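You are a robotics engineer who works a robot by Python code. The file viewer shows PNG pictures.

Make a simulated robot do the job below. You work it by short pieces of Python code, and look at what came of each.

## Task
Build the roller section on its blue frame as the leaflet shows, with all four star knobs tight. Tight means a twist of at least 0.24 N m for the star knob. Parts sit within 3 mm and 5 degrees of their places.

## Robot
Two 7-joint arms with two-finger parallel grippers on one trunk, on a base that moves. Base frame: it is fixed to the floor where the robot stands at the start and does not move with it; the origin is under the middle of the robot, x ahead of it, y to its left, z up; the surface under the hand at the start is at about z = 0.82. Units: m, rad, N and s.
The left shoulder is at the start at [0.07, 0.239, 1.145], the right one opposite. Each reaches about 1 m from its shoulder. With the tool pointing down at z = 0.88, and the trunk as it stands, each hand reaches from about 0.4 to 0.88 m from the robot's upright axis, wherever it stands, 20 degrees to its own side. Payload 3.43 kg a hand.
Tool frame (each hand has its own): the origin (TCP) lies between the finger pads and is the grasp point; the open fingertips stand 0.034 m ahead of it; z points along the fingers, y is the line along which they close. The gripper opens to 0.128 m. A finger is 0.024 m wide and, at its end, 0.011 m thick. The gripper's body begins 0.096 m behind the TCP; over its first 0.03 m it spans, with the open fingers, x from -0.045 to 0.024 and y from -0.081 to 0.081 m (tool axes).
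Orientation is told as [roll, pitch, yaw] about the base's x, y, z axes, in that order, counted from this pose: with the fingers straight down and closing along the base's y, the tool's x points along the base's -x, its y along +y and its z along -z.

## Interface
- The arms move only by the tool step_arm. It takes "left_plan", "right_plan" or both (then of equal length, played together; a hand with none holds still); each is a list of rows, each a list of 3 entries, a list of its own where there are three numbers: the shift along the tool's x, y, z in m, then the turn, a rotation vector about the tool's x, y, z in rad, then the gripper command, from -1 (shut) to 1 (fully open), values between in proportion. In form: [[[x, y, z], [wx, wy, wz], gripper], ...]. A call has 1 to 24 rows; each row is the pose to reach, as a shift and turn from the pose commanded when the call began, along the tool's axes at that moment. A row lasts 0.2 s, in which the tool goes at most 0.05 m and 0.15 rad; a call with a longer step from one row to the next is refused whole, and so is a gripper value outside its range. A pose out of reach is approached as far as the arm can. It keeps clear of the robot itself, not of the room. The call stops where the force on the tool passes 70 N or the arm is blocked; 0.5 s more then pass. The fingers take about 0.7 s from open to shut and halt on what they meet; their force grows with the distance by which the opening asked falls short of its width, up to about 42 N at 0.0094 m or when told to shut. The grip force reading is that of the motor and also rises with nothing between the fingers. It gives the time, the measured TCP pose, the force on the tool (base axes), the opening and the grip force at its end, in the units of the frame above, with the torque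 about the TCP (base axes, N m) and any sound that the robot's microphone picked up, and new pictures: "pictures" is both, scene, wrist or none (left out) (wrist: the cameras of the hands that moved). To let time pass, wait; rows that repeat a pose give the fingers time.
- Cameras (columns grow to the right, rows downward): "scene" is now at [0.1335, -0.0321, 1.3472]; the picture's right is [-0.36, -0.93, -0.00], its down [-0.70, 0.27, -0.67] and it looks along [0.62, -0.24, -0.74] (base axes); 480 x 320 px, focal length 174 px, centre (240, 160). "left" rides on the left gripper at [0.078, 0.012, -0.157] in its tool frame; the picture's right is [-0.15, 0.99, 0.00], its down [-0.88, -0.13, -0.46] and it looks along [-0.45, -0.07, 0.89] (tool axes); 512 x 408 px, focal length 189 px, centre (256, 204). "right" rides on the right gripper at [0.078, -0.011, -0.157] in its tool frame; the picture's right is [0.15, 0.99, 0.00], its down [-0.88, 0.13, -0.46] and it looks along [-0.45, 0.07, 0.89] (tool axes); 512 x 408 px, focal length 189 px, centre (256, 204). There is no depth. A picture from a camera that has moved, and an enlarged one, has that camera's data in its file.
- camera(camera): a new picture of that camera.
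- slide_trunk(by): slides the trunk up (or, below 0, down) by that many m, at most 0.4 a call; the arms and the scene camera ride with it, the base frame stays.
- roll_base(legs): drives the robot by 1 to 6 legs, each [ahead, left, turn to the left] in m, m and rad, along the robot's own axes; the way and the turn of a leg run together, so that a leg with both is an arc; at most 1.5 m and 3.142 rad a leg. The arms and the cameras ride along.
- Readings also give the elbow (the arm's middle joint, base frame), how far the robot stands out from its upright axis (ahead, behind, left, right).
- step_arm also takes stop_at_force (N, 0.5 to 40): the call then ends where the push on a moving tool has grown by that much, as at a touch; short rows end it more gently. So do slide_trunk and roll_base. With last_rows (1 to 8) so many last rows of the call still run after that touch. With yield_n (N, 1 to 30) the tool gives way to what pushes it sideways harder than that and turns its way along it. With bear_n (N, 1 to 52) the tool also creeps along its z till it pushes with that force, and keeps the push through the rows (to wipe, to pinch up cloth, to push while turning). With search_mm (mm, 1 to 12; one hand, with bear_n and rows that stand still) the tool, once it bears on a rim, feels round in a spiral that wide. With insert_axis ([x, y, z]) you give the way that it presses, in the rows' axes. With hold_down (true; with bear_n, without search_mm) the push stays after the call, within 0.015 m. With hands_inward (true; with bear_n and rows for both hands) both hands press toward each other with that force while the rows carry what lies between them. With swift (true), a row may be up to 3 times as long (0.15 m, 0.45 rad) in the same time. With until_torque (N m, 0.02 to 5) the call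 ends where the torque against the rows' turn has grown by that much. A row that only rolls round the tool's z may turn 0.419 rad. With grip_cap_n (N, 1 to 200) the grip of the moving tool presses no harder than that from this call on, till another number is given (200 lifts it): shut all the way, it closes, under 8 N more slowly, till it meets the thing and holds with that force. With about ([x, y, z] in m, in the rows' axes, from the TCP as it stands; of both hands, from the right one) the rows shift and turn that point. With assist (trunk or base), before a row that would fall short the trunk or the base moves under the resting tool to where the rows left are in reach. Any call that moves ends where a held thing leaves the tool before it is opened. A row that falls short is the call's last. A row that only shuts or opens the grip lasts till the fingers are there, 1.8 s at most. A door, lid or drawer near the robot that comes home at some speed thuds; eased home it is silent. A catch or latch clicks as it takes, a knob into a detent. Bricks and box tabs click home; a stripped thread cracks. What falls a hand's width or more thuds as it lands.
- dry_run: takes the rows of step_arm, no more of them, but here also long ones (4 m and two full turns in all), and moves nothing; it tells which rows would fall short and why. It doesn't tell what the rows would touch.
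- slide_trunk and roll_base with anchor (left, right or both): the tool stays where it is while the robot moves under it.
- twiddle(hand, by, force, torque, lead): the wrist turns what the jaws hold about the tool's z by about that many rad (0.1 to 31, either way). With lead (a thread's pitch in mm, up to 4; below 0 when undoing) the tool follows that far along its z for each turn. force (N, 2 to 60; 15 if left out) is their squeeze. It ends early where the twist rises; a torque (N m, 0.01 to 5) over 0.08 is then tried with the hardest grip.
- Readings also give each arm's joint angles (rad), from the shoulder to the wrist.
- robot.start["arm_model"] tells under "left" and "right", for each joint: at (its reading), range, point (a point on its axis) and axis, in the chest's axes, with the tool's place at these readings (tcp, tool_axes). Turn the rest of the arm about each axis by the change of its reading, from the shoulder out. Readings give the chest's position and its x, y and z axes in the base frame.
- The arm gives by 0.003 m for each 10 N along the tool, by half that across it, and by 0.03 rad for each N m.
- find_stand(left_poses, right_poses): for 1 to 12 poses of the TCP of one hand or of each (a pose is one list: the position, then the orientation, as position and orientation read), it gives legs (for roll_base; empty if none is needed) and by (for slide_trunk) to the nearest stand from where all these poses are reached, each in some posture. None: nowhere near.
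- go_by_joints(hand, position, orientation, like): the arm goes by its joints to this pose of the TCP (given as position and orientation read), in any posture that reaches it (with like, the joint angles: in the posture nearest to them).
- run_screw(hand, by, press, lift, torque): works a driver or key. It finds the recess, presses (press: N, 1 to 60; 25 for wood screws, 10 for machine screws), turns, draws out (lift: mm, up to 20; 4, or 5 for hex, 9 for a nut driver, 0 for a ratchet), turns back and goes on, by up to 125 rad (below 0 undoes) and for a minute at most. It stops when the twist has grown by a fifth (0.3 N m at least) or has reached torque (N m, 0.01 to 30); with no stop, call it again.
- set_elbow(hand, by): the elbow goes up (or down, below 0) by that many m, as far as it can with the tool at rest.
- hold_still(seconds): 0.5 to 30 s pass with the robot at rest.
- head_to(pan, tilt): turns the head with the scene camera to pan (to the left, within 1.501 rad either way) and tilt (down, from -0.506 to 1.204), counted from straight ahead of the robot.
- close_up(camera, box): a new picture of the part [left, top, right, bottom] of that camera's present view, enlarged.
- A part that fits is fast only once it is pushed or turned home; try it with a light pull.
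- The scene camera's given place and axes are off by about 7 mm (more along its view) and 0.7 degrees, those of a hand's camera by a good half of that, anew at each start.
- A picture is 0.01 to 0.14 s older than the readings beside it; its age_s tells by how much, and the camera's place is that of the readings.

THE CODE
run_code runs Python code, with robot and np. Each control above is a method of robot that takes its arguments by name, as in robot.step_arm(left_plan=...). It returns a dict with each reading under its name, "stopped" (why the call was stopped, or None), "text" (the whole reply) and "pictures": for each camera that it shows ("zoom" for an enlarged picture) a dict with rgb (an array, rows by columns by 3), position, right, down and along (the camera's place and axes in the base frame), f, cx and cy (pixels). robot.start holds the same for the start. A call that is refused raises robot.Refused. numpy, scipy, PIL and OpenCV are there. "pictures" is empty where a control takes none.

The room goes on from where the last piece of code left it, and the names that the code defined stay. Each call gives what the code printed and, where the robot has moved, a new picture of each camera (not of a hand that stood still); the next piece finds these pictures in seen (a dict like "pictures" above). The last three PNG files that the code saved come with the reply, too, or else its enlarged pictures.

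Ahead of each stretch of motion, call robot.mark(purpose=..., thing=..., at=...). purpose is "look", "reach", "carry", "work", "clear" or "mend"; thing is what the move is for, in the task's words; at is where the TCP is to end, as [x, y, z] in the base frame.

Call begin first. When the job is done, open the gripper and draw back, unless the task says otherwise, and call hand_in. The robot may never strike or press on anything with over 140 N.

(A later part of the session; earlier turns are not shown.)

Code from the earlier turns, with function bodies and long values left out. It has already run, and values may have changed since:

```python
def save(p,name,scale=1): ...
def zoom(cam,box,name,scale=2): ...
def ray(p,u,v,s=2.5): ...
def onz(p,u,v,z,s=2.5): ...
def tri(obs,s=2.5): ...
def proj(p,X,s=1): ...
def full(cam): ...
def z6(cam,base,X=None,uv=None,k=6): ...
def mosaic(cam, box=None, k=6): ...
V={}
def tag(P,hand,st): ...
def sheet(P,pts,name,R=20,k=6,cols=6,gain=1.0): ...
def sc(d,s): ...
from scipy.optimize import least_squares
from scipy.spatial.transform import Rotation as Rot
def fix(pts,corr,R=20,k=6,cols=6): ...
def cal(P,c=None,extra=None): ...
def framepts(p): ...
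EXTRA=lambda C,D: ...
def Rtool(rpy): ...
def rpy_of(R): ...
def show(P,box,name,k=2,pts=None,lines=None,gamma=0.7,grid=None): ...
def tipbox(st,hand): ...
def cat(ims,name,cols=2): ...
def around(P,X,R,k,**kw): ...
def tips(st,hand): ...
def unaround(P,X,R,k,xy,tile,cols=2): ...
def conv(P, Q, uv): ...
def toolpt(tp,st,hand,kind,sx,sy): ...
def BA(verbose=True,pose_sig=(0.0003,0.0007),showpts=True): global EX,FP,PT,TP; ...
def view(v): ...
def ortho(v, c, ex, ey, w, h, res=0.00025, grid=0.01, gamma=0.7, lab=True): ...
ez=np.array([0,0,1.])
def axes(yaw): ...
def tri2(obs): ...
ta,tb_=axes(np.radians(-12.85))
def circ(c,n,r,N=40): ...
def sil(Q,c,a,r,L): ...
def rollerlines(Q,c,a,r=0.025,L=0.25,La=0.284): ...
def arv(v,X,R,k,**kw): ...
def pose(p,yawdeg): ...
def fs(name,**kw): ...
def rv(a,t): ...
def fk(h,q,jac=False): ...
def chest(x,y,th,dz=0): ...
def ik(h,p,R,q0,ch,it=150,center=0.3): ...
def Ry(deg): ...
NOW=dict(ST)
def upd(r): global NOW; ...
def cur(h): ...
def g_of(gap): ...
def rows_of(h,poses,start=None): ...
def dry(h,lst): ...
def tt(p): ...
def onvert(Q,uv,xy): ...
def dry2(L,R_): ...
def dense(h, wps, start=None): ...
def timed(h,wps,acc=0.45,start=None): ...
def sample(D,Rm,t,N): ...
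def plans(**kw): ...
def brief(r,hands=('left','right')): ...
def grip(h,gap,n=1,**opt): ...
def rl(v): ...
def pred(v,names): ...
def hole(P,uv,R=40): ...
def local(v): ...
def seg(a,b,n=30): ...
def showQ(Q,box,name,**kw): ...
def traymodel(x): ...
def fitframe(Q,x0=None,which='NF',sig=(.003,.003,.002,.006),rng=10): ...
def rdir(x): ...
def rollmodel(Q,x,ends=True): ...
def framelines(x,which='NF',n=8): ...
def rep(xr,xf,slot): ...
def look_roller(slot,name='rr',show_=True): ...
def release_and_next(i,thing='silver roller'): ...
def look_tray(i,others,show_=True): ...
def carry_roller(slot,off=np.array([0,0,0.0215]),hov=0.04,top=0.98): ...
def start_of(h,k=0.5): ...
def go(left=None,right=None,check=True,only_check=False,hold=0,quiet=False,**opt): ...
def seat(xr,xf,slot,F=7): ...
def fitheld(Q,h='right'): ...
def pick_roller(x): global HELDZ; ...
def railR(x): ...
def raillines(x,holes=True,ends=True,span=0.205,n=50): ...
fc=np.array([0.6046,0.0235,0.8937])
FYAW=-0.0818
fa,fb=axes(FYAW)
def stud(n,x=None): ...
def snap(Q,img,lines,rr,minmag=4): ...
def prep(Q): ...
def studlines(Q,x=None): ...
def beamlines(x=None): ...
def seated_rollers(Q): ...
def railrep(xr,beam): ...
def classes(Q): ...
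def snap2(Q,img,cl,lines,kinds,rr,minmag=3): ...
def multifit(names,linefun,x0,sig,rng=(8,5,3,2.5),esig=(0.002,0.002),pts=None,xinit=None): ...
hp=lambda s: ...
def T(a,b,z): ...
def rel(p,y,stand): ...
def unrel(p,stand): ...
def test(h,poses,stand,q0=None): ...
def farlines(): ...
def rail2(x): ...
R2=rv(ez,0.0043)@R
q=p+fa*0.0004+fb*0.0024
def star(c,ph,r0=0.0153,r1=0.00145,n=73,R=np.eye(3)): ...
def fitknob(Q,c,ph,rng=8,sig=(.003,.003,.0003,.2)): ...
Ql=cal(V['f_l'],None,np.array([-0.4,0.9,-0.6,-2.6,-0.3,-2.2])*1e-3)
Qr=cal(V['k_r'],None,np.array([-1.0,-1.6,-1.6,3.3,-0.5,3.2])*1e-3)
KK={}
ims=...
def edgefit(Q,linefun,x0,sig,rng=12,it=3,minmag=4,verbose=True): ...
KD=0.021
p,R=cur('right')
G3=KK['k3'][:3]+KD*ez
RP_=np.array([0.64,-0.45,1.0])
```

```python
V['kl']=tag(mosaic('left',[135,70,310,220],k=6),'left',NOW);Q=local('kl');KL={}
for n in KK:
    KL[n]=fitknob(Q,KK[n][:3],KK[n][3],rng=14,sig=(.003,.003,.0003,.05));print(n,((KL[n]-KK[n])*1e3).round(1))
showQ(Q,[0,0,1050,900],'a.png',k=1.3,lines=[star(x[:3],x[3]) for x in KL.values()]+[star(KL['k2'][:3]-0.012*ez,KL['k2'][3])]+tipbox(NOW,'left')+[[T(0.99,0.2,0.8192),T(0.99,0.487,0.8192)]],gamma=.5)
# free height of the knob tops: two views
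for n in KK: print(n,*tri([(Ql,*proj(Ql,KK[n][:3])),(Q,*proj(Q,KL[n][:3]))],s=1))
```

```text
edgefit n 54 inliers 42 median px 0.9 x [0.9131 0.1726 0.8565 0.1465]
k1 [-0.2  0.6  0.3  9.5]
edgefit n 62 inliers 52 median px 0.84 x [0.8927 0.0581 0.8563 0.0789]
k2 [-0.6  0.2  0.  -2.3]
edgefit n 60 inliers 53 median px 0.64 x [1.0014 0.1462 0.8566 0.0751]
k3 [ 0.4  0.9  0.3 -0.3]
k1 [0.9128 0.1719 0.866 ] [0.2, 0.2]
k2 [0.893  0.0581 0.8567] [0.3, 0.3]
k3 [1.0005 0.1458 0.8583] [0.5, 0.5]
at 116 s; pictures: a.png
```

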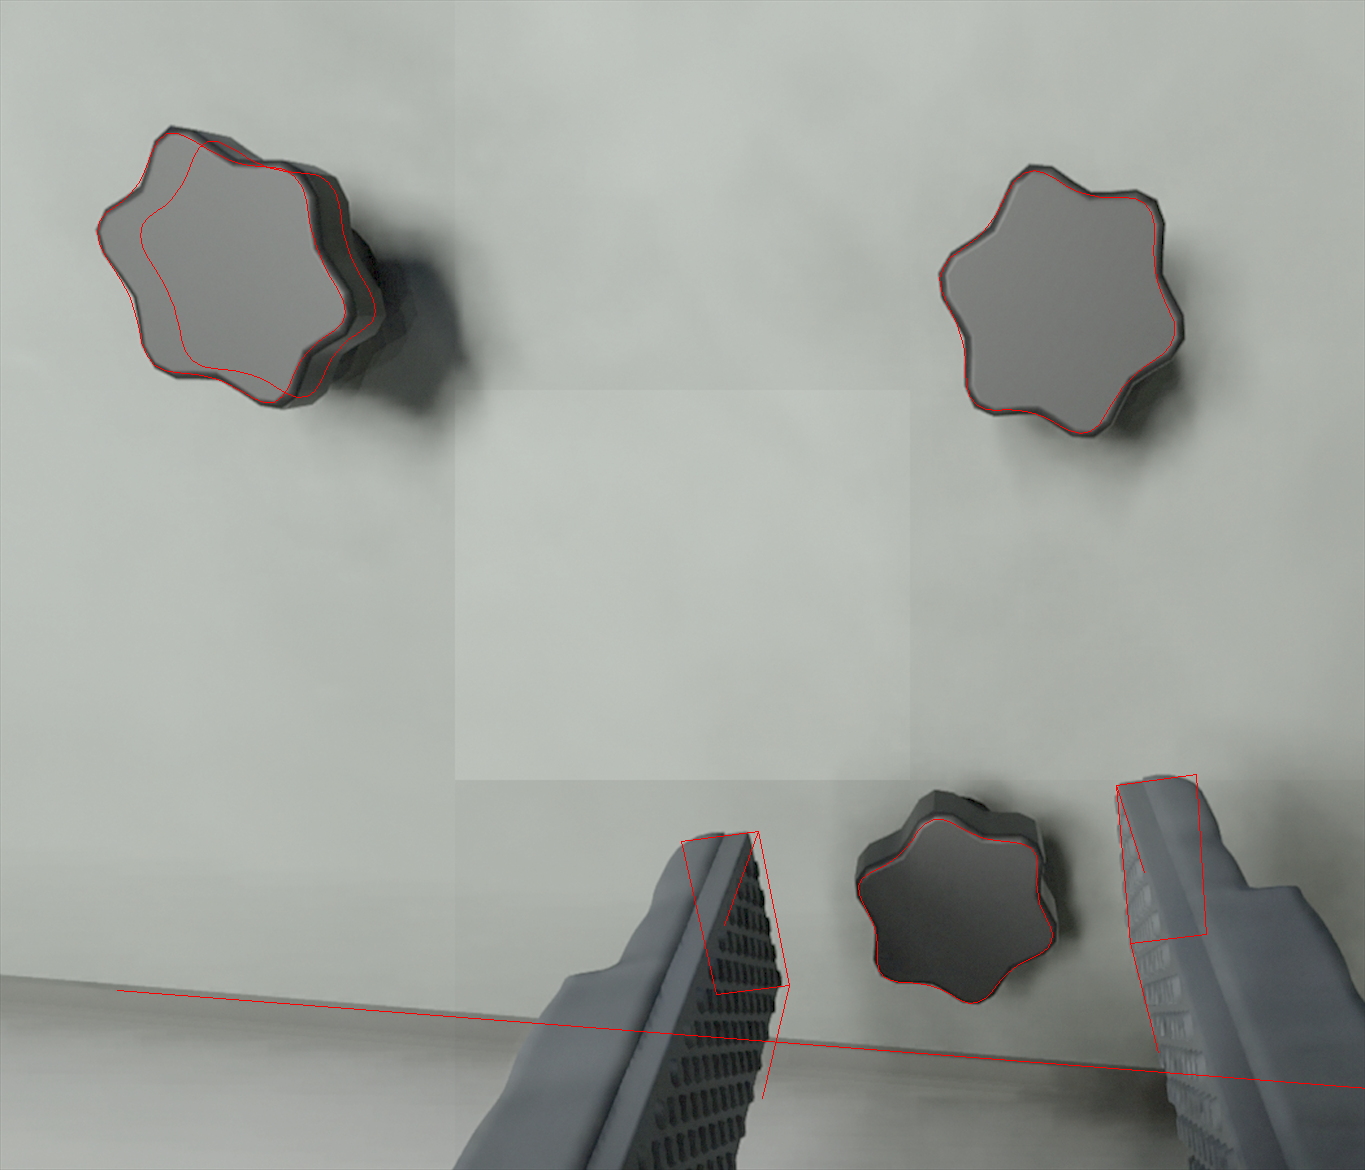

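```python
for v in V:
    P=V[v]
    if 'tcp' in P:
        Rt=Rtool(P['rpy']);Rc=np.stack([P['right'],P['down'],P['along']],1)
        print(v,P['cam'],((Rt.T@(P['position']-P['tcp']))*1e3).round(1),(Rt.T@Rc)[:,0].round(4),(Rt.T@Rc)[:,2].round(4))
G3=KL['k3'][:3].copy();G3[2]=0.8562+KD
r=go(left=[dict(p=G3+0.018*ez,yaw=1,r=0.01,v=0.05),dict(p=G3,v=0.05)],stop_at_force=5)
V['kl']=tag(mosaic('left',[215,140,310,220],k=6),'left',NOW);Q=local('kl')
x=fitknob(Q,KL['k3'][:3],KL['k3'][3],rng=14,sig=(.003,.003,.0003,.05));p,R=cur('left');print('knob in tool',R.T@(x[:3]-p))
showQ(Q,[0,0,570,480],'a.png',k=2,lines=[star(x[:3],x[3])]+tipbox(NOW,'left'),gamma=.5)
```

```text
l0 left [  77.9   12.  -156.6] [-0.1467  0.9892  0.001 ] [-0.4512 -0.0677  0.8899]
r0 right [  76.7  -10.3 -157.9] [ 0.1484  0.9889 -0.0005] [-0.4496  0.0679  0.8908]
l0b left [  77.9   12.  -156.6] [-0.1467  0.9892  0.001 ] [-0.4512 -0.0677  0.8899]
r0b right [  76.7  -10.3 -157.9] [ 0.1484  0.9889 -0.0005] [-0.4496  0.0679  0.8908]
r1 right [  75.8  -10.1 -157. ] [ 0.1461  0.9893 -0.0017] [-0.4515  0.0683  0.8896]
l1 left [  76.8   11.8 -155.8] [-0.1451  0.9895 -0.0006] [-0.4513 -0.0657  0.89  ]
r2 right [  77.9  -10.1 -156.8] [ 0.1442  0.9896 -0.002 ] [-0.453   0.0678  0.8888]
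r3 right [  78.3  -11.7 -156.7] [0.1455 0.9893 0.0002] [-0.4488  0.0659  0.8911]
l3 left [  79.2   11.2 -156.7] [-0.1455  0.9893  0.0026] [-0.4514 -0.0686  0.8896]
rr right [  75.7  -11.4 -157.2] [ 0.1456  0.9893 -0.0001] [-0.4506  0.0665  0.8902]
rt right [  76.4  -10.6 -157.1] [ 0.1471  0.9891 -0.    ] [-0.4504  0.067   0.8902]
ra right [  77.8  -10.8 -156.9] [0.1452 0.9894 0.0014] [-0.4518  0.065   0.8897]
ra2 right [  77.8  -11.9 -158.2] [ 0.1478  0.989  -0.0006] [-0.4499  0.0678  0.8906]
f_l left [  77.4   11.2 -154.7] [-0.146   0.9893  0.0008] [-0.4519 -0.0674  0.8896]
rb right [  78.1  -11.9 -156.8] [0.1451 0.9895 0.0004] [-0.4506  0.0658  0.8904]
kl left [  78.2   11.7 -157.2] [-0.1461  0.9892  0.0019] [-0.4496 -0.0682  0.8905]
6 rows; left miss mm [-0.9 -0.8  0.4] mrad [ 4.  -0.9  0.5]
left p [1.0005 0.1454 0.8776] rpy° [ 0.23 -0.06  1.03] F [-0.1, -0.2, -0.7] T [0.01, 0.03, 0.01] gap 0.0503 grip 0.0 
   q [1.552, 0.562, -1.688, 1.023, -1.525, 1.45, -2.609] elbow [0.6852, 0.2806, 1.1539]
t 119.0 stopped: None base [0.2127, -0.1338, -0.055] chest [0.2203, -0.136, 1.1658]
  > left joints allow a turn about the tool's z of: [0.349, -5.585]
edgefit n 7 inliers 7 median px 0.26 x [1.0013 0.1439 0.8566 0.0968]
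knob in tool [-0.0008 -0.0016  0.021 ]
at 119 s; pictures: scene, left, a.png
```

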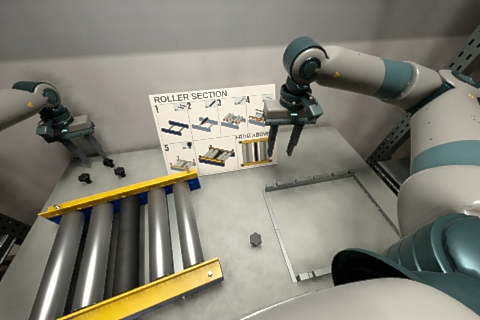

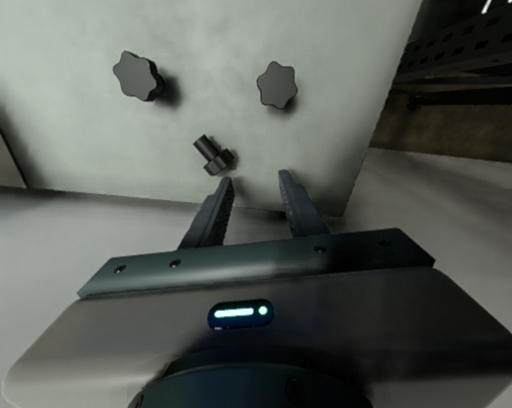

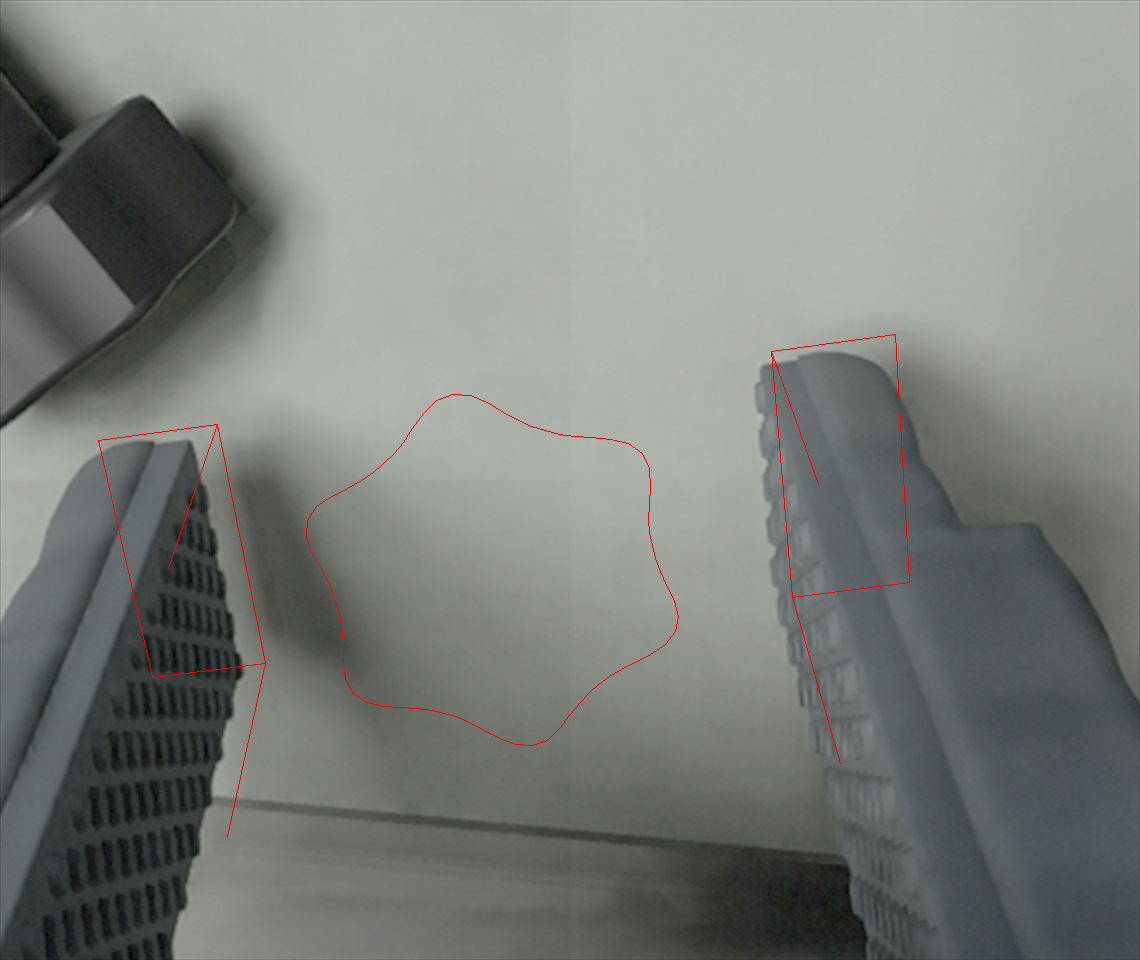

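```python
print(r['text'])
V['kf']=tag(mosaic('left',[100,30,330,230],k=6),'left',NOW);Q=local('kf')
showQ(Q,[0,0,1380,1200],'a.png',k=1.0,lines=[star(x[:3],x[3]) for x in KL.values()]+[circ(KL['k3'][:3]-0.037*ez,ez,0.007)],gamma=.5)
V['sf']=mosaic('scene',[35,90,135,190],k=6);show(V['sf'],[0,0,600,600],'b.png',k=2,gamma=.5)
```

```text
time: 119.0
left_position: [1.0005, 0.1454, 0.8776]
left_orientation: [0.004, -0.001, 0.018]
left_force: [-0.1, -0.2, -0.7]
left_ft_torque: [0.01, 0.03, 0.01]
left_finger_gap: 0.0503
left_gripper_force: 0.0
left_joint angles: [1.552, 0.562, -1.688, 1.023, -1.525, 1.45, -2.609]
left_elbow: [0.6852, 0.2806, 1.1539]
right_position: [0.6419, -0.4505, 0.9971]
right_orientation: [0.006, -0.003, -0.348]
right_force: [1.0, 0.4, 0.4]
right_ft_torque: [0.01, 0.02, -0.03]
right_finger_gap: 0.0498
right_gripper_force: 0.1
right_joint angles: [1.513, 1.052, -1.262, 2.313, -1.421, 1.775, -1.576]
right_elbow: [0.4932, -0.7458, 1.1647]
left joints allow a turn about the tool's z of: [0.349, -5.585]
trunk travel left (down, up): [-0.646, 0.294]
robot x, y, heading: [0.2127, -0.1338, -0.055]
stands out: [0.821, 0.299, 0.514, 0.671]
chest position: [0.2203, -0.136, 1.1658]
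chest axes: [[0.9985, -0.0537, -0.0043], [0.0537, 0.9986, 0.0004], [0.0043, -0.0006, 1.0]]
head pan, tilt: [-0.365, 0.836]
at 119 s; pictures: a.png, b.png
```

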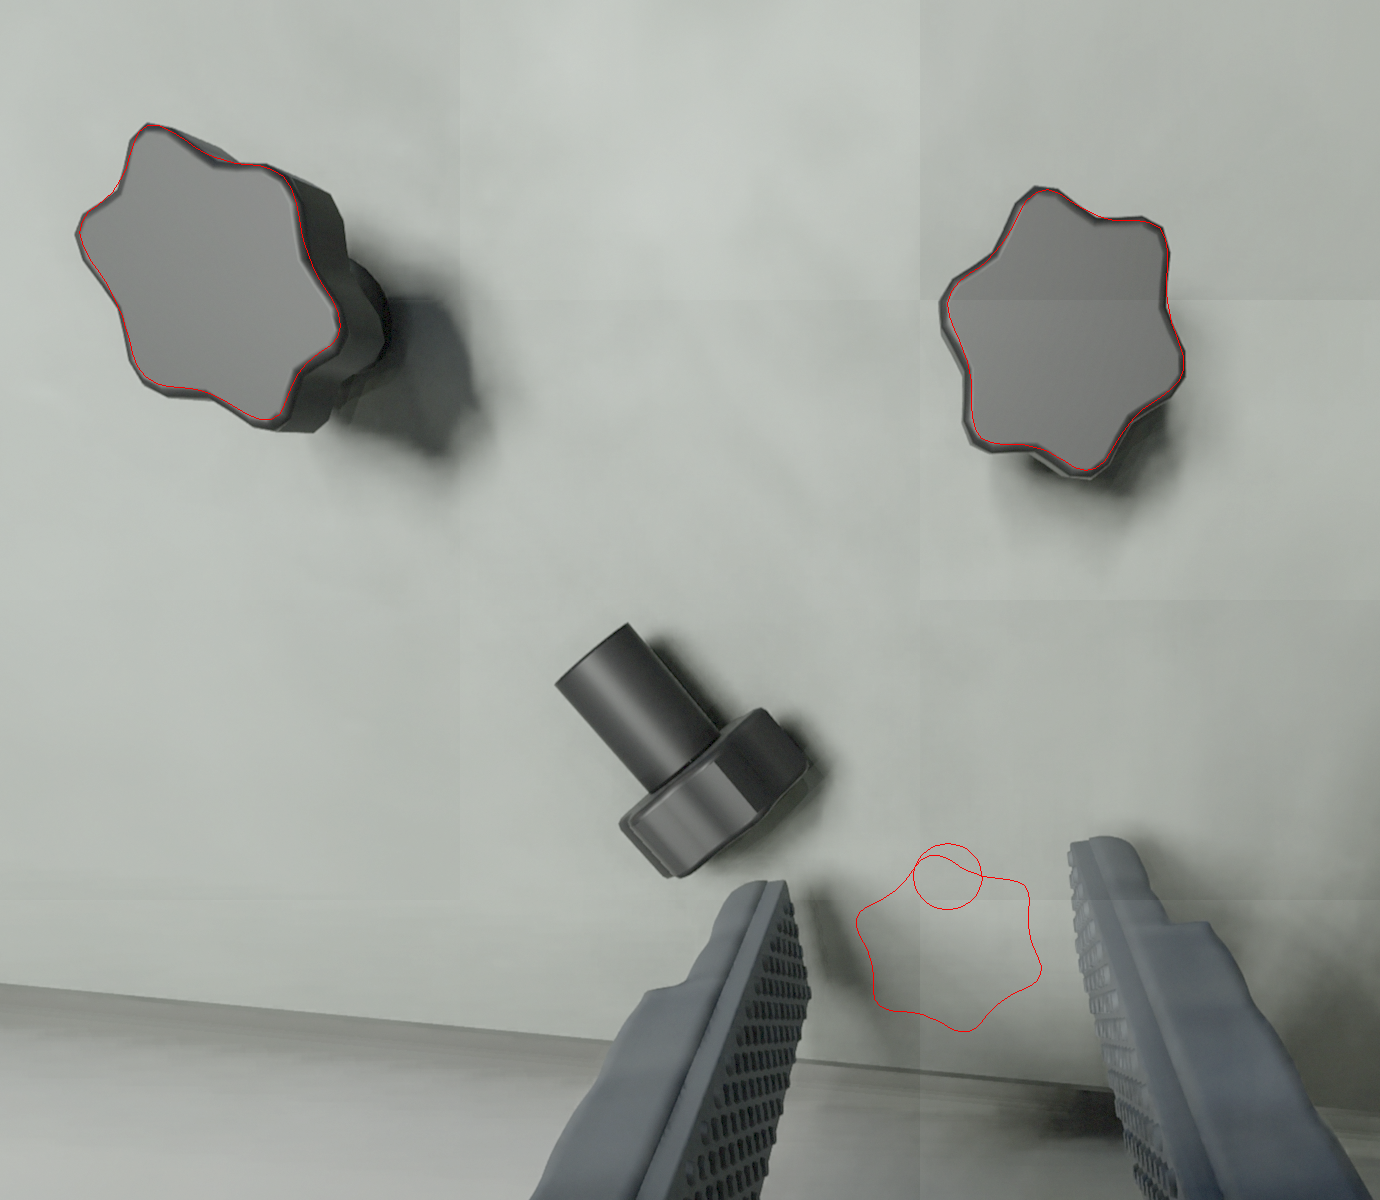

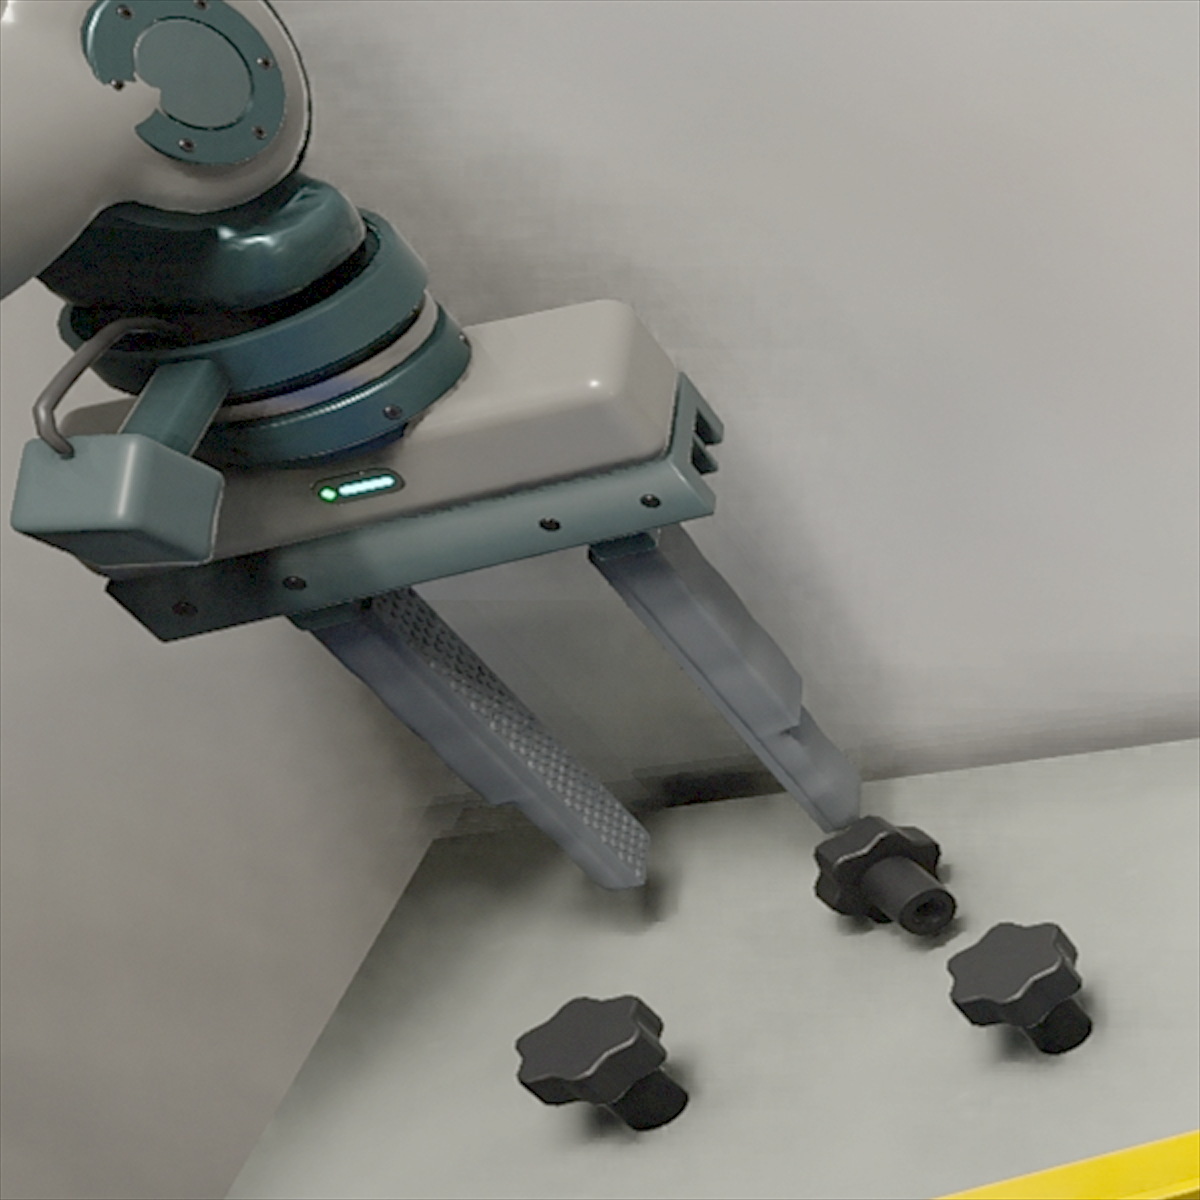

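```python
p,R=cur('left');G1=KL['k1'][:3].copy();G1[2]=0.8562+KD
robot.mark(purpose='reach',thing='star knob',at=G1.tolist())
r=go(left=[dict(p=p-0.004*ta+0.04*ez,r=0.02,v=0.1),dict(p=G1+0.04*ez,yaw=np.degrees(KL['k1'][3]),gap=0.056,v=0.15)])
def mount(h):
    Ps=[P for P in V.values() if 'tcp' in P and P['cam']==h]
    t=np.mean([Rtool(P['rpy']).T@(P['position']-P['tcp']) for P in Ps],0)
    Rm=Rot.from_matrix([Rtool(P['rpy']).T@np.stack([P['right'],P['down'],P['along']],1) for P in Ps]).mean().as_matrix();return t,Rm
MNT={h:mount(h) for h in('left','right')};print(MNT['left'][0],MNT['right'][0])
def toolcam(P):
    # the calibrated camera in its tool's axes
    Q=dict(P);t,Rm=MNT[P['cam']];Q['position']=t;Q['right'],Q['down'],Q['along']=Rm.T;return cal(Q)
def toolpose(P):
    t,Rm=MNT[P['cam']];Rc=np.stack([P['right'],P['down'],P['along']],1);U,_,Vt=np.linalg.svd(Rc);R=U@Vt@Rm.T;return P['position']-R@t,R
V['kl']=mosaic('left',[130,90,320,240],k=6);Q=local('kl')
x=fitknob(Q,KL['k1'][:3],KL['k1'][3],rng=14,sig=(.003,.003,.0003,.05));pc,Rc=toolpose(V['kl']);print('knob in tool',Rc.T@(x[:3]-pc))
st2=dict(NOW);st2['left_position']=pc;st2['left_orientation']=rpy_of(Rc)
showQ(Q,[0,0,1140,900],'a.png',k=1.2,lines=[star(x[:3],x[3])]+tipbox(st2,'left'),gamma=.5)
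```

```text
6 rows; left miss mm [-1.1 -0.7 -1. ] mrad [-3.2 -5.5  1.5]
left p [0.912  0.1719 0.9162] rpy° [-0.23 -0.29  8.48] F [-0.1, -0.1, -0.4] T [0.03, 0.01, -0.01] gap 0.056 grip 0.1 
   q [1.618, 0.806, -1.676, 1.475, -1.538, 1.496, -2.274] elbow [0.6344, 0.3698, 1.1768]
t 120.9 stopped: None base [0.2127, -0.1338, -0.055] chest [0.2199, -0.1357, 1.1658]
  > left joints allow a turn about the tool's z of: [0.698, -5.236]
[ 0.0776  0.0111 -0.1562] [ 0.0771 -0.0109 -0.1573]
edgefit n 65 inliers 48 median px 0.77 x [0.9137 0.1725 0.8567 0.1509]
knob in tool [-0.0007  0.      0.0605]
at 121 s; pictures: scene, left, a.png
```

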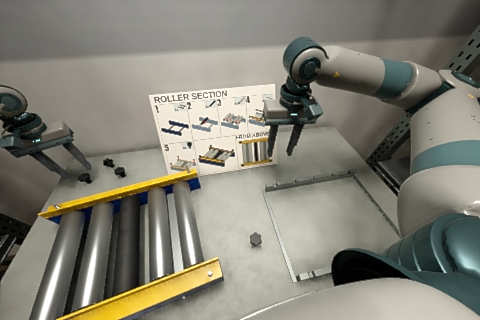

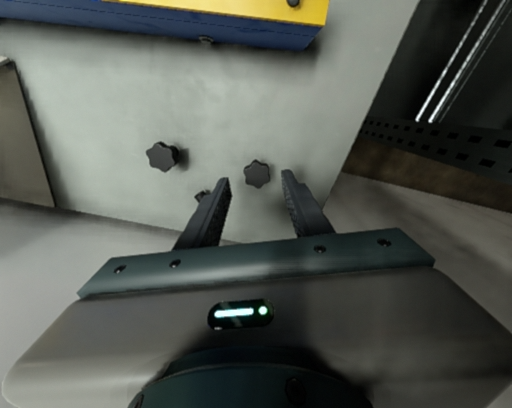

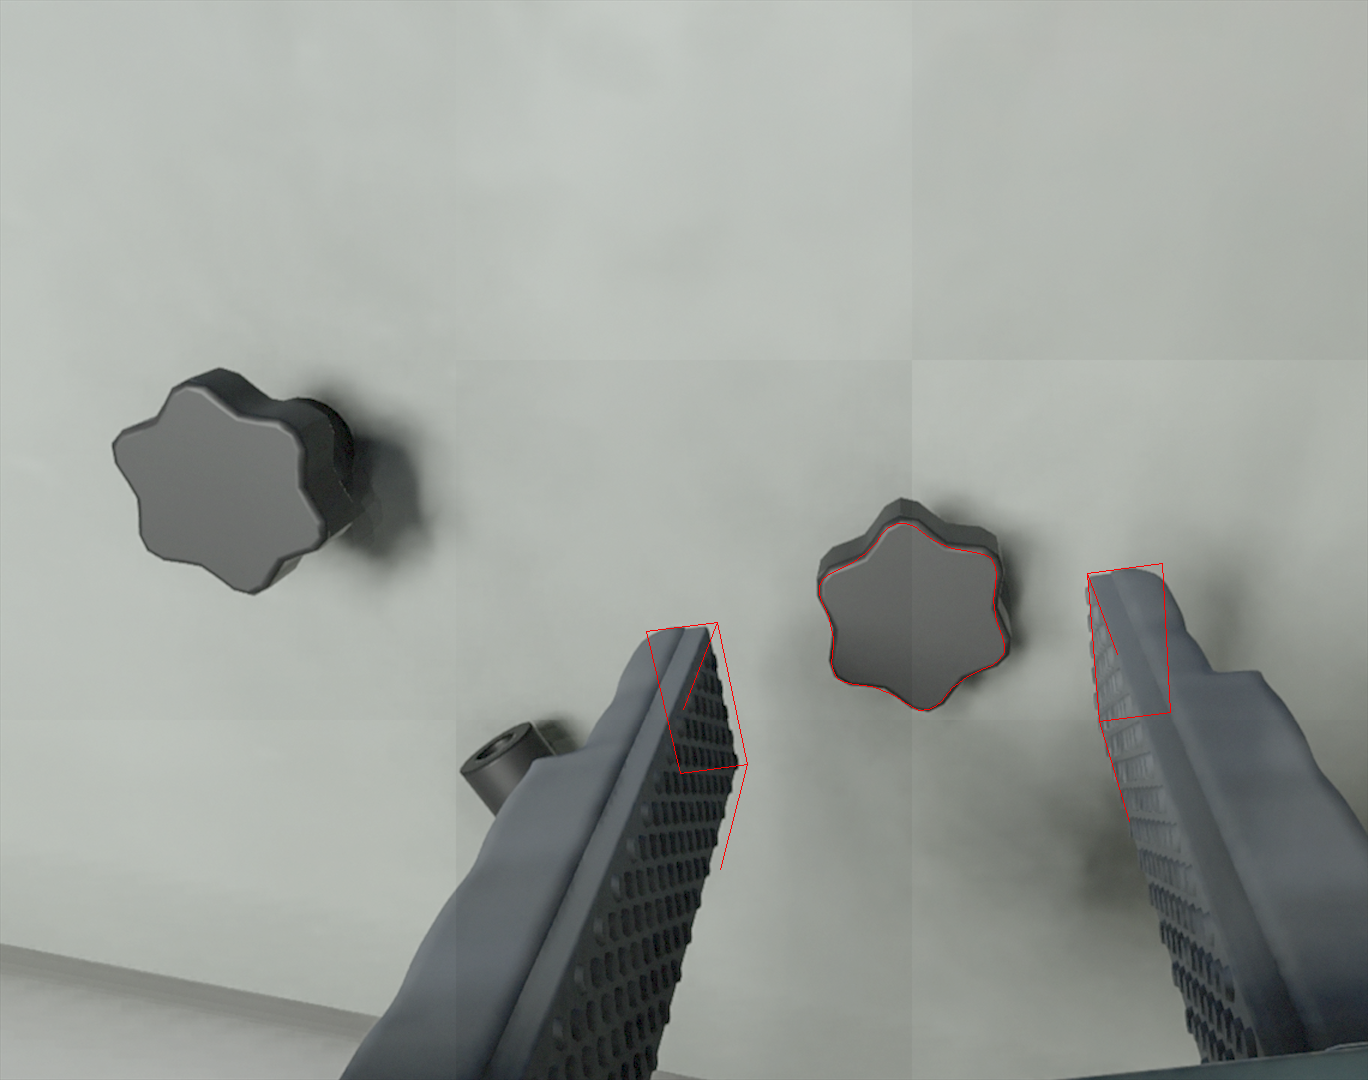

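```python
for h,v in(('left','l0'),('right','r0')):
    P=V[v];Rt=Rtool(P['rpy']);Rc=np.stack([P['right'],P['down'],P['along']],1);U,_,Vt=np.linalg.svd(Rc);MNT[h]=(Rt.T@(P['position']-P['tcp']),Rt.T@U@Vt)
def tiplines(h,gap=None):
    g=(NOW[h+'_finger_gap'] if gap is None else gap)/2+0.001;return [[np.array(q) for q in([-.0117,s*g,0],[-.0117,s*g,.034],[.0117,s*g,.034],[.0117,s*g,0])] for s in(1,-1)]
def knob_in_tool(h,z0,xy=(0,0),ph=0.0,name='a.png',zsig=.0005,rng=14):
    box=[205,135,320,235] if h=='left' else [200,135,320,235]
    V['kt']=mosaic(h,box,k=6);Q=toolcam(V['kt'])
    x=fitknob(Q,[xy[0],xy[1],z0],ph,rng=rng,sig=(.003,.003,zsig,.06))
    if name: showQ(Q,[0,0,Q['rgb'].shape[1],Q['rgb'].shape[0]],name,k=1.6,lines=[star(x[:3],x[3])]+tiplines(h),gamma=.5)
    return x
pc,Rc=toolpose(V['kl']);d=x[:3]+KD*ez-pc;d[2]=0.8562+KD-cur('left')[0][2];print(d)
p,R=cur('left')
r=go(left=[dict(p=p+d,R=Ry(np.degrees(x[3])),v=0.06)])
xk=knob_in_tool('left',KD)
```

```text
[ 0.0005  0.0008 -0.039 ]
4 rows; left miss mm [1.2 0.6 1.6] mrad [-0.7 -2.1 -2.9]
left p [0.9137 0.1733 0.8788] rpy° [-0.06 -0.11  8.48] F [-0.1, -0.7, 0.8] T [0.03, -0.03, 0.0] gap 0.056 grip 0.1 
   q [1.559, 0.801, -1.686, 1.461, -1.569, 1.442, -2.279] elbow [0.6359, 0.3638, 1.1575]
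t 122.1 stopped: None base [0.2127, -0.1338, -0.055] chest [0.2201, -0.1356, 1.1658]
  > left joints allow a turn about the tool's z of: [0.698, -5.236]
edgefit n 59 inliers 51 median px 0.61 x [ 0.      0.0003  0.0204 -0.0047]
at 122 s; pictures: scene, left, a.png
```

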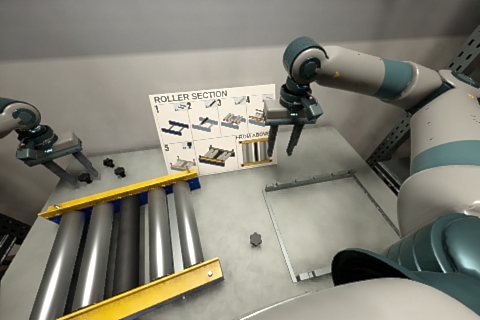

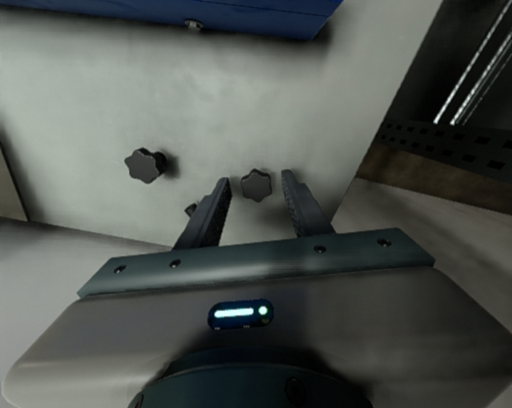

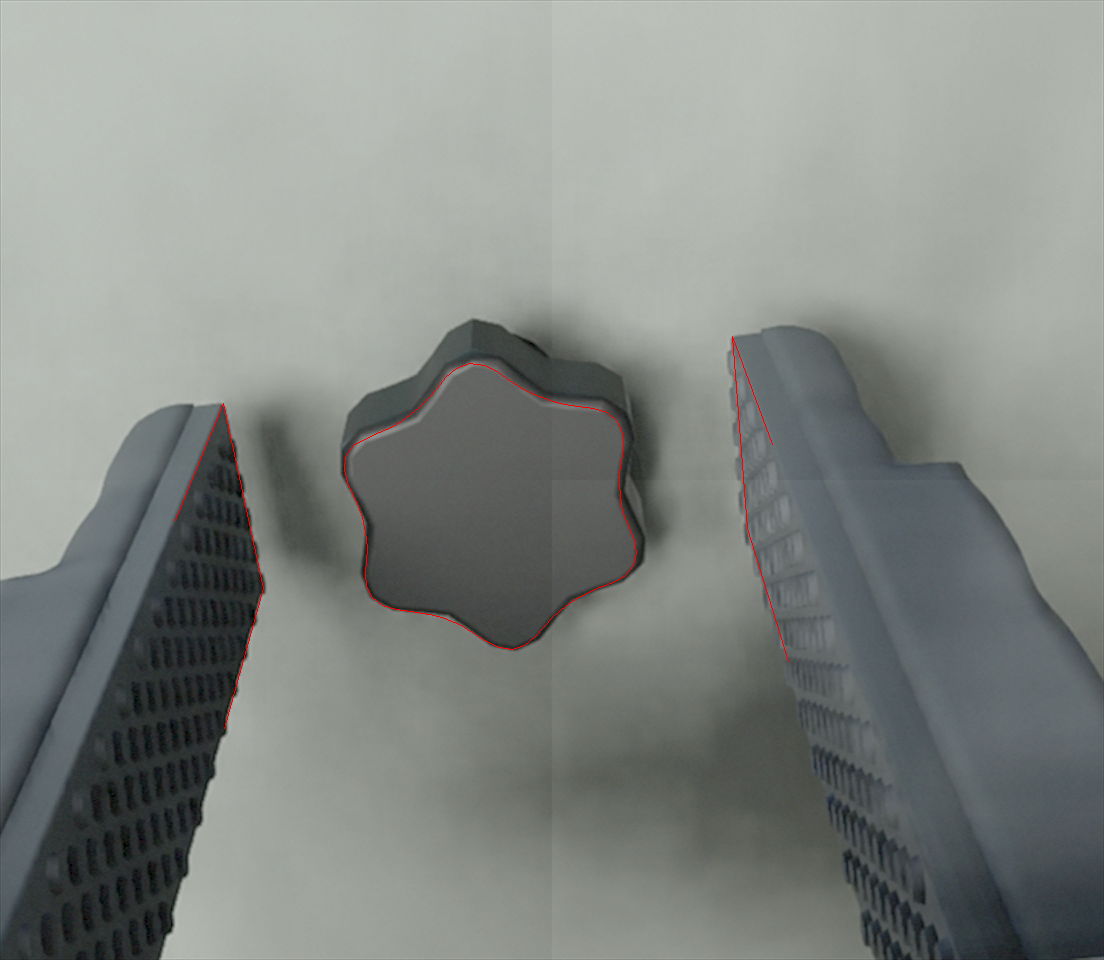

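```python
r=grip('left',0.0);assert 0.026<r['left_finger_gap']<0.033
p,R=cur('left');KZT=p[2]-0.8562;print(KZT)
sFL=stud('FL');top=sFL+0.0152*ez
robot.mark(purpose='carry',thing='star knob',at=(top+(0.037+KZT)*ez).tolist())
hov=top+(0.035+0.037+KZT)*ez
r=go(left=[dict(p=p+0.02*ez,r=0,v=0.12),dict(p=[p[0]-0.01,p[1],0.995],yaw=45,r=0.05),dict(p=hov,yaw=128)])
xk=knob_in_tool('left',0.021,name=None)
V['st']=mosaic('left',[130,60,400,260],k=6);Q=local('st');pc,Rc=toolpose(V['st'])
farrail=np.r_[fc+fa*0.1523+0.003*ez,FYAW+np.pi,0,0]
showQ(Q,[0,0,1620,1200],'a.png',k=0.9,lines=raillines(farrail,n=2)+[circ(top,ez,0.0025),star(pc+Rc@xk[:3],xk[3],R=Rc)],gamma=.6)
```

```text
left p [0.9134 0.1732 0.8787] rpy° [0.   0.   8.48] F [0.0, 0.5, -0.3] T [0.0, 0.0, -0.01] gap 0.0308 grip 41.3 
   q [1.559, 0.799, -1.686, 1.461, -1.567, 1.443, -2.278] elbow [0.636, 0.369, 1.1585]
t 122.9 stopped: None base [0.2127, -0.1338, -0.055] chest [0.2199, -0.1357, 1.1658]
  > left joints allow a turn about the tool's z of: [0.698, -5.236]
0.022500000000000075
18 rows; left miss mm [ 0.1  0.8 -1. ] mrad [-0.6  0.8 -2. ]
left p [0.7716 0.1963 1.0024] rpy° [  0.06   0.   127.88] F [0.3, 0.4, -0.8] T [0.0, -0.02, -0.01] gap 0.0308 grip 41.6 
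   q [1.84, 1.072, -1.712, 1.963, -1.419, 1.607, 0.031] elbow [0.5441, 0.4488, 1.2227]
t 127.1 stopped: None base [0.2127, -0.1338, -0.055] chest [0.2193, -0.1363, 1.1631]
  > left joints allow a turn about the tool's z of: [2.967, -2.967]
edgefit n 62 inliers 50 median px 0.95 x [0.0001 0.0002 0.0204 0.0093]
at 127 s; pictures: scene, left, a.png
```

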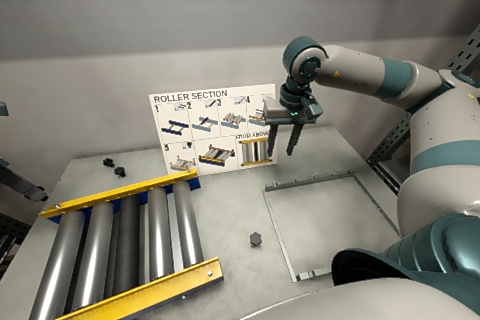

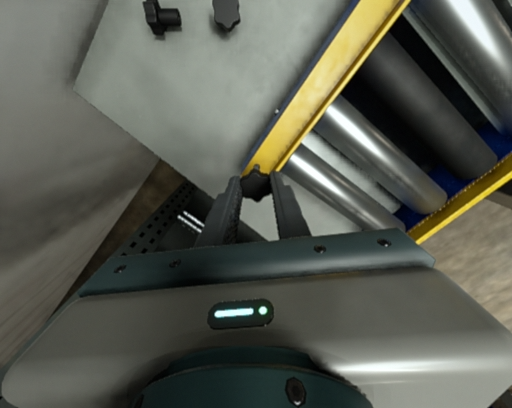

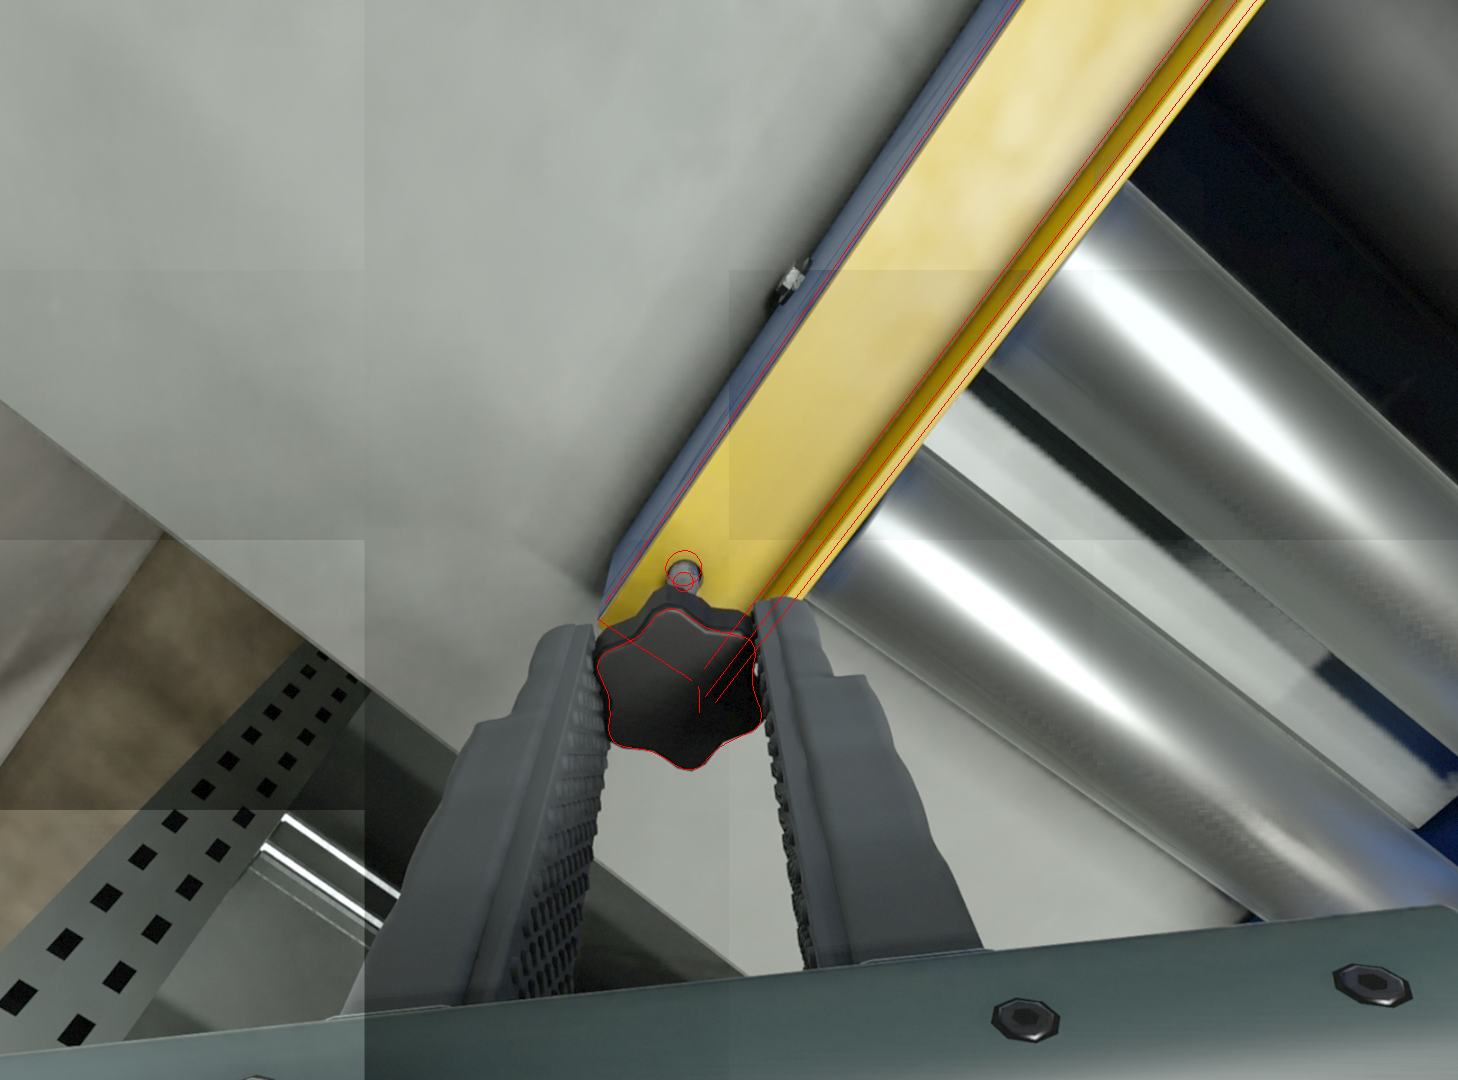

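```python
Q['cam']='none'
def studmodel(Q,c):  # c: centre of the top
    return [circ(c,ez,0.0025,24),circ(c-0.0005*ez,ez,0.003,24),circ(c-0.0122*ez,ez,0.003,24)]
a_=around(Q,top,45,9,lines=studmodel(Q,top),gamma=.6);b_=around(Q,top,45,9,gamma=.6);cat([a_,b_],'a.png')
V['ss']=mosaic('scene',[0,160,110,260],k=6);Qs=local('ss')
kb=pc+Rc@(xk[:3]+[0,0,0.037])
showQ(Qs,[100,100,460,400],'b.png',k=4,lines=studmodel(Qs,top)+[circ(kb,ez,0.007),star(pc+Rc@xk[:3],xk[3],R=Rc)]+raillines(farrail,n=2),gamma=.55)
print(pc,cur('left')[0],kb,top)
```

```text
[0.7714 0.1966 1.0005] [0.7716 0.1963 1.0024] [0.7713 0.1964 0.9431] [0.7715 0.1955 0.9089]
at 127 s; pictures: a.png, b.png
```

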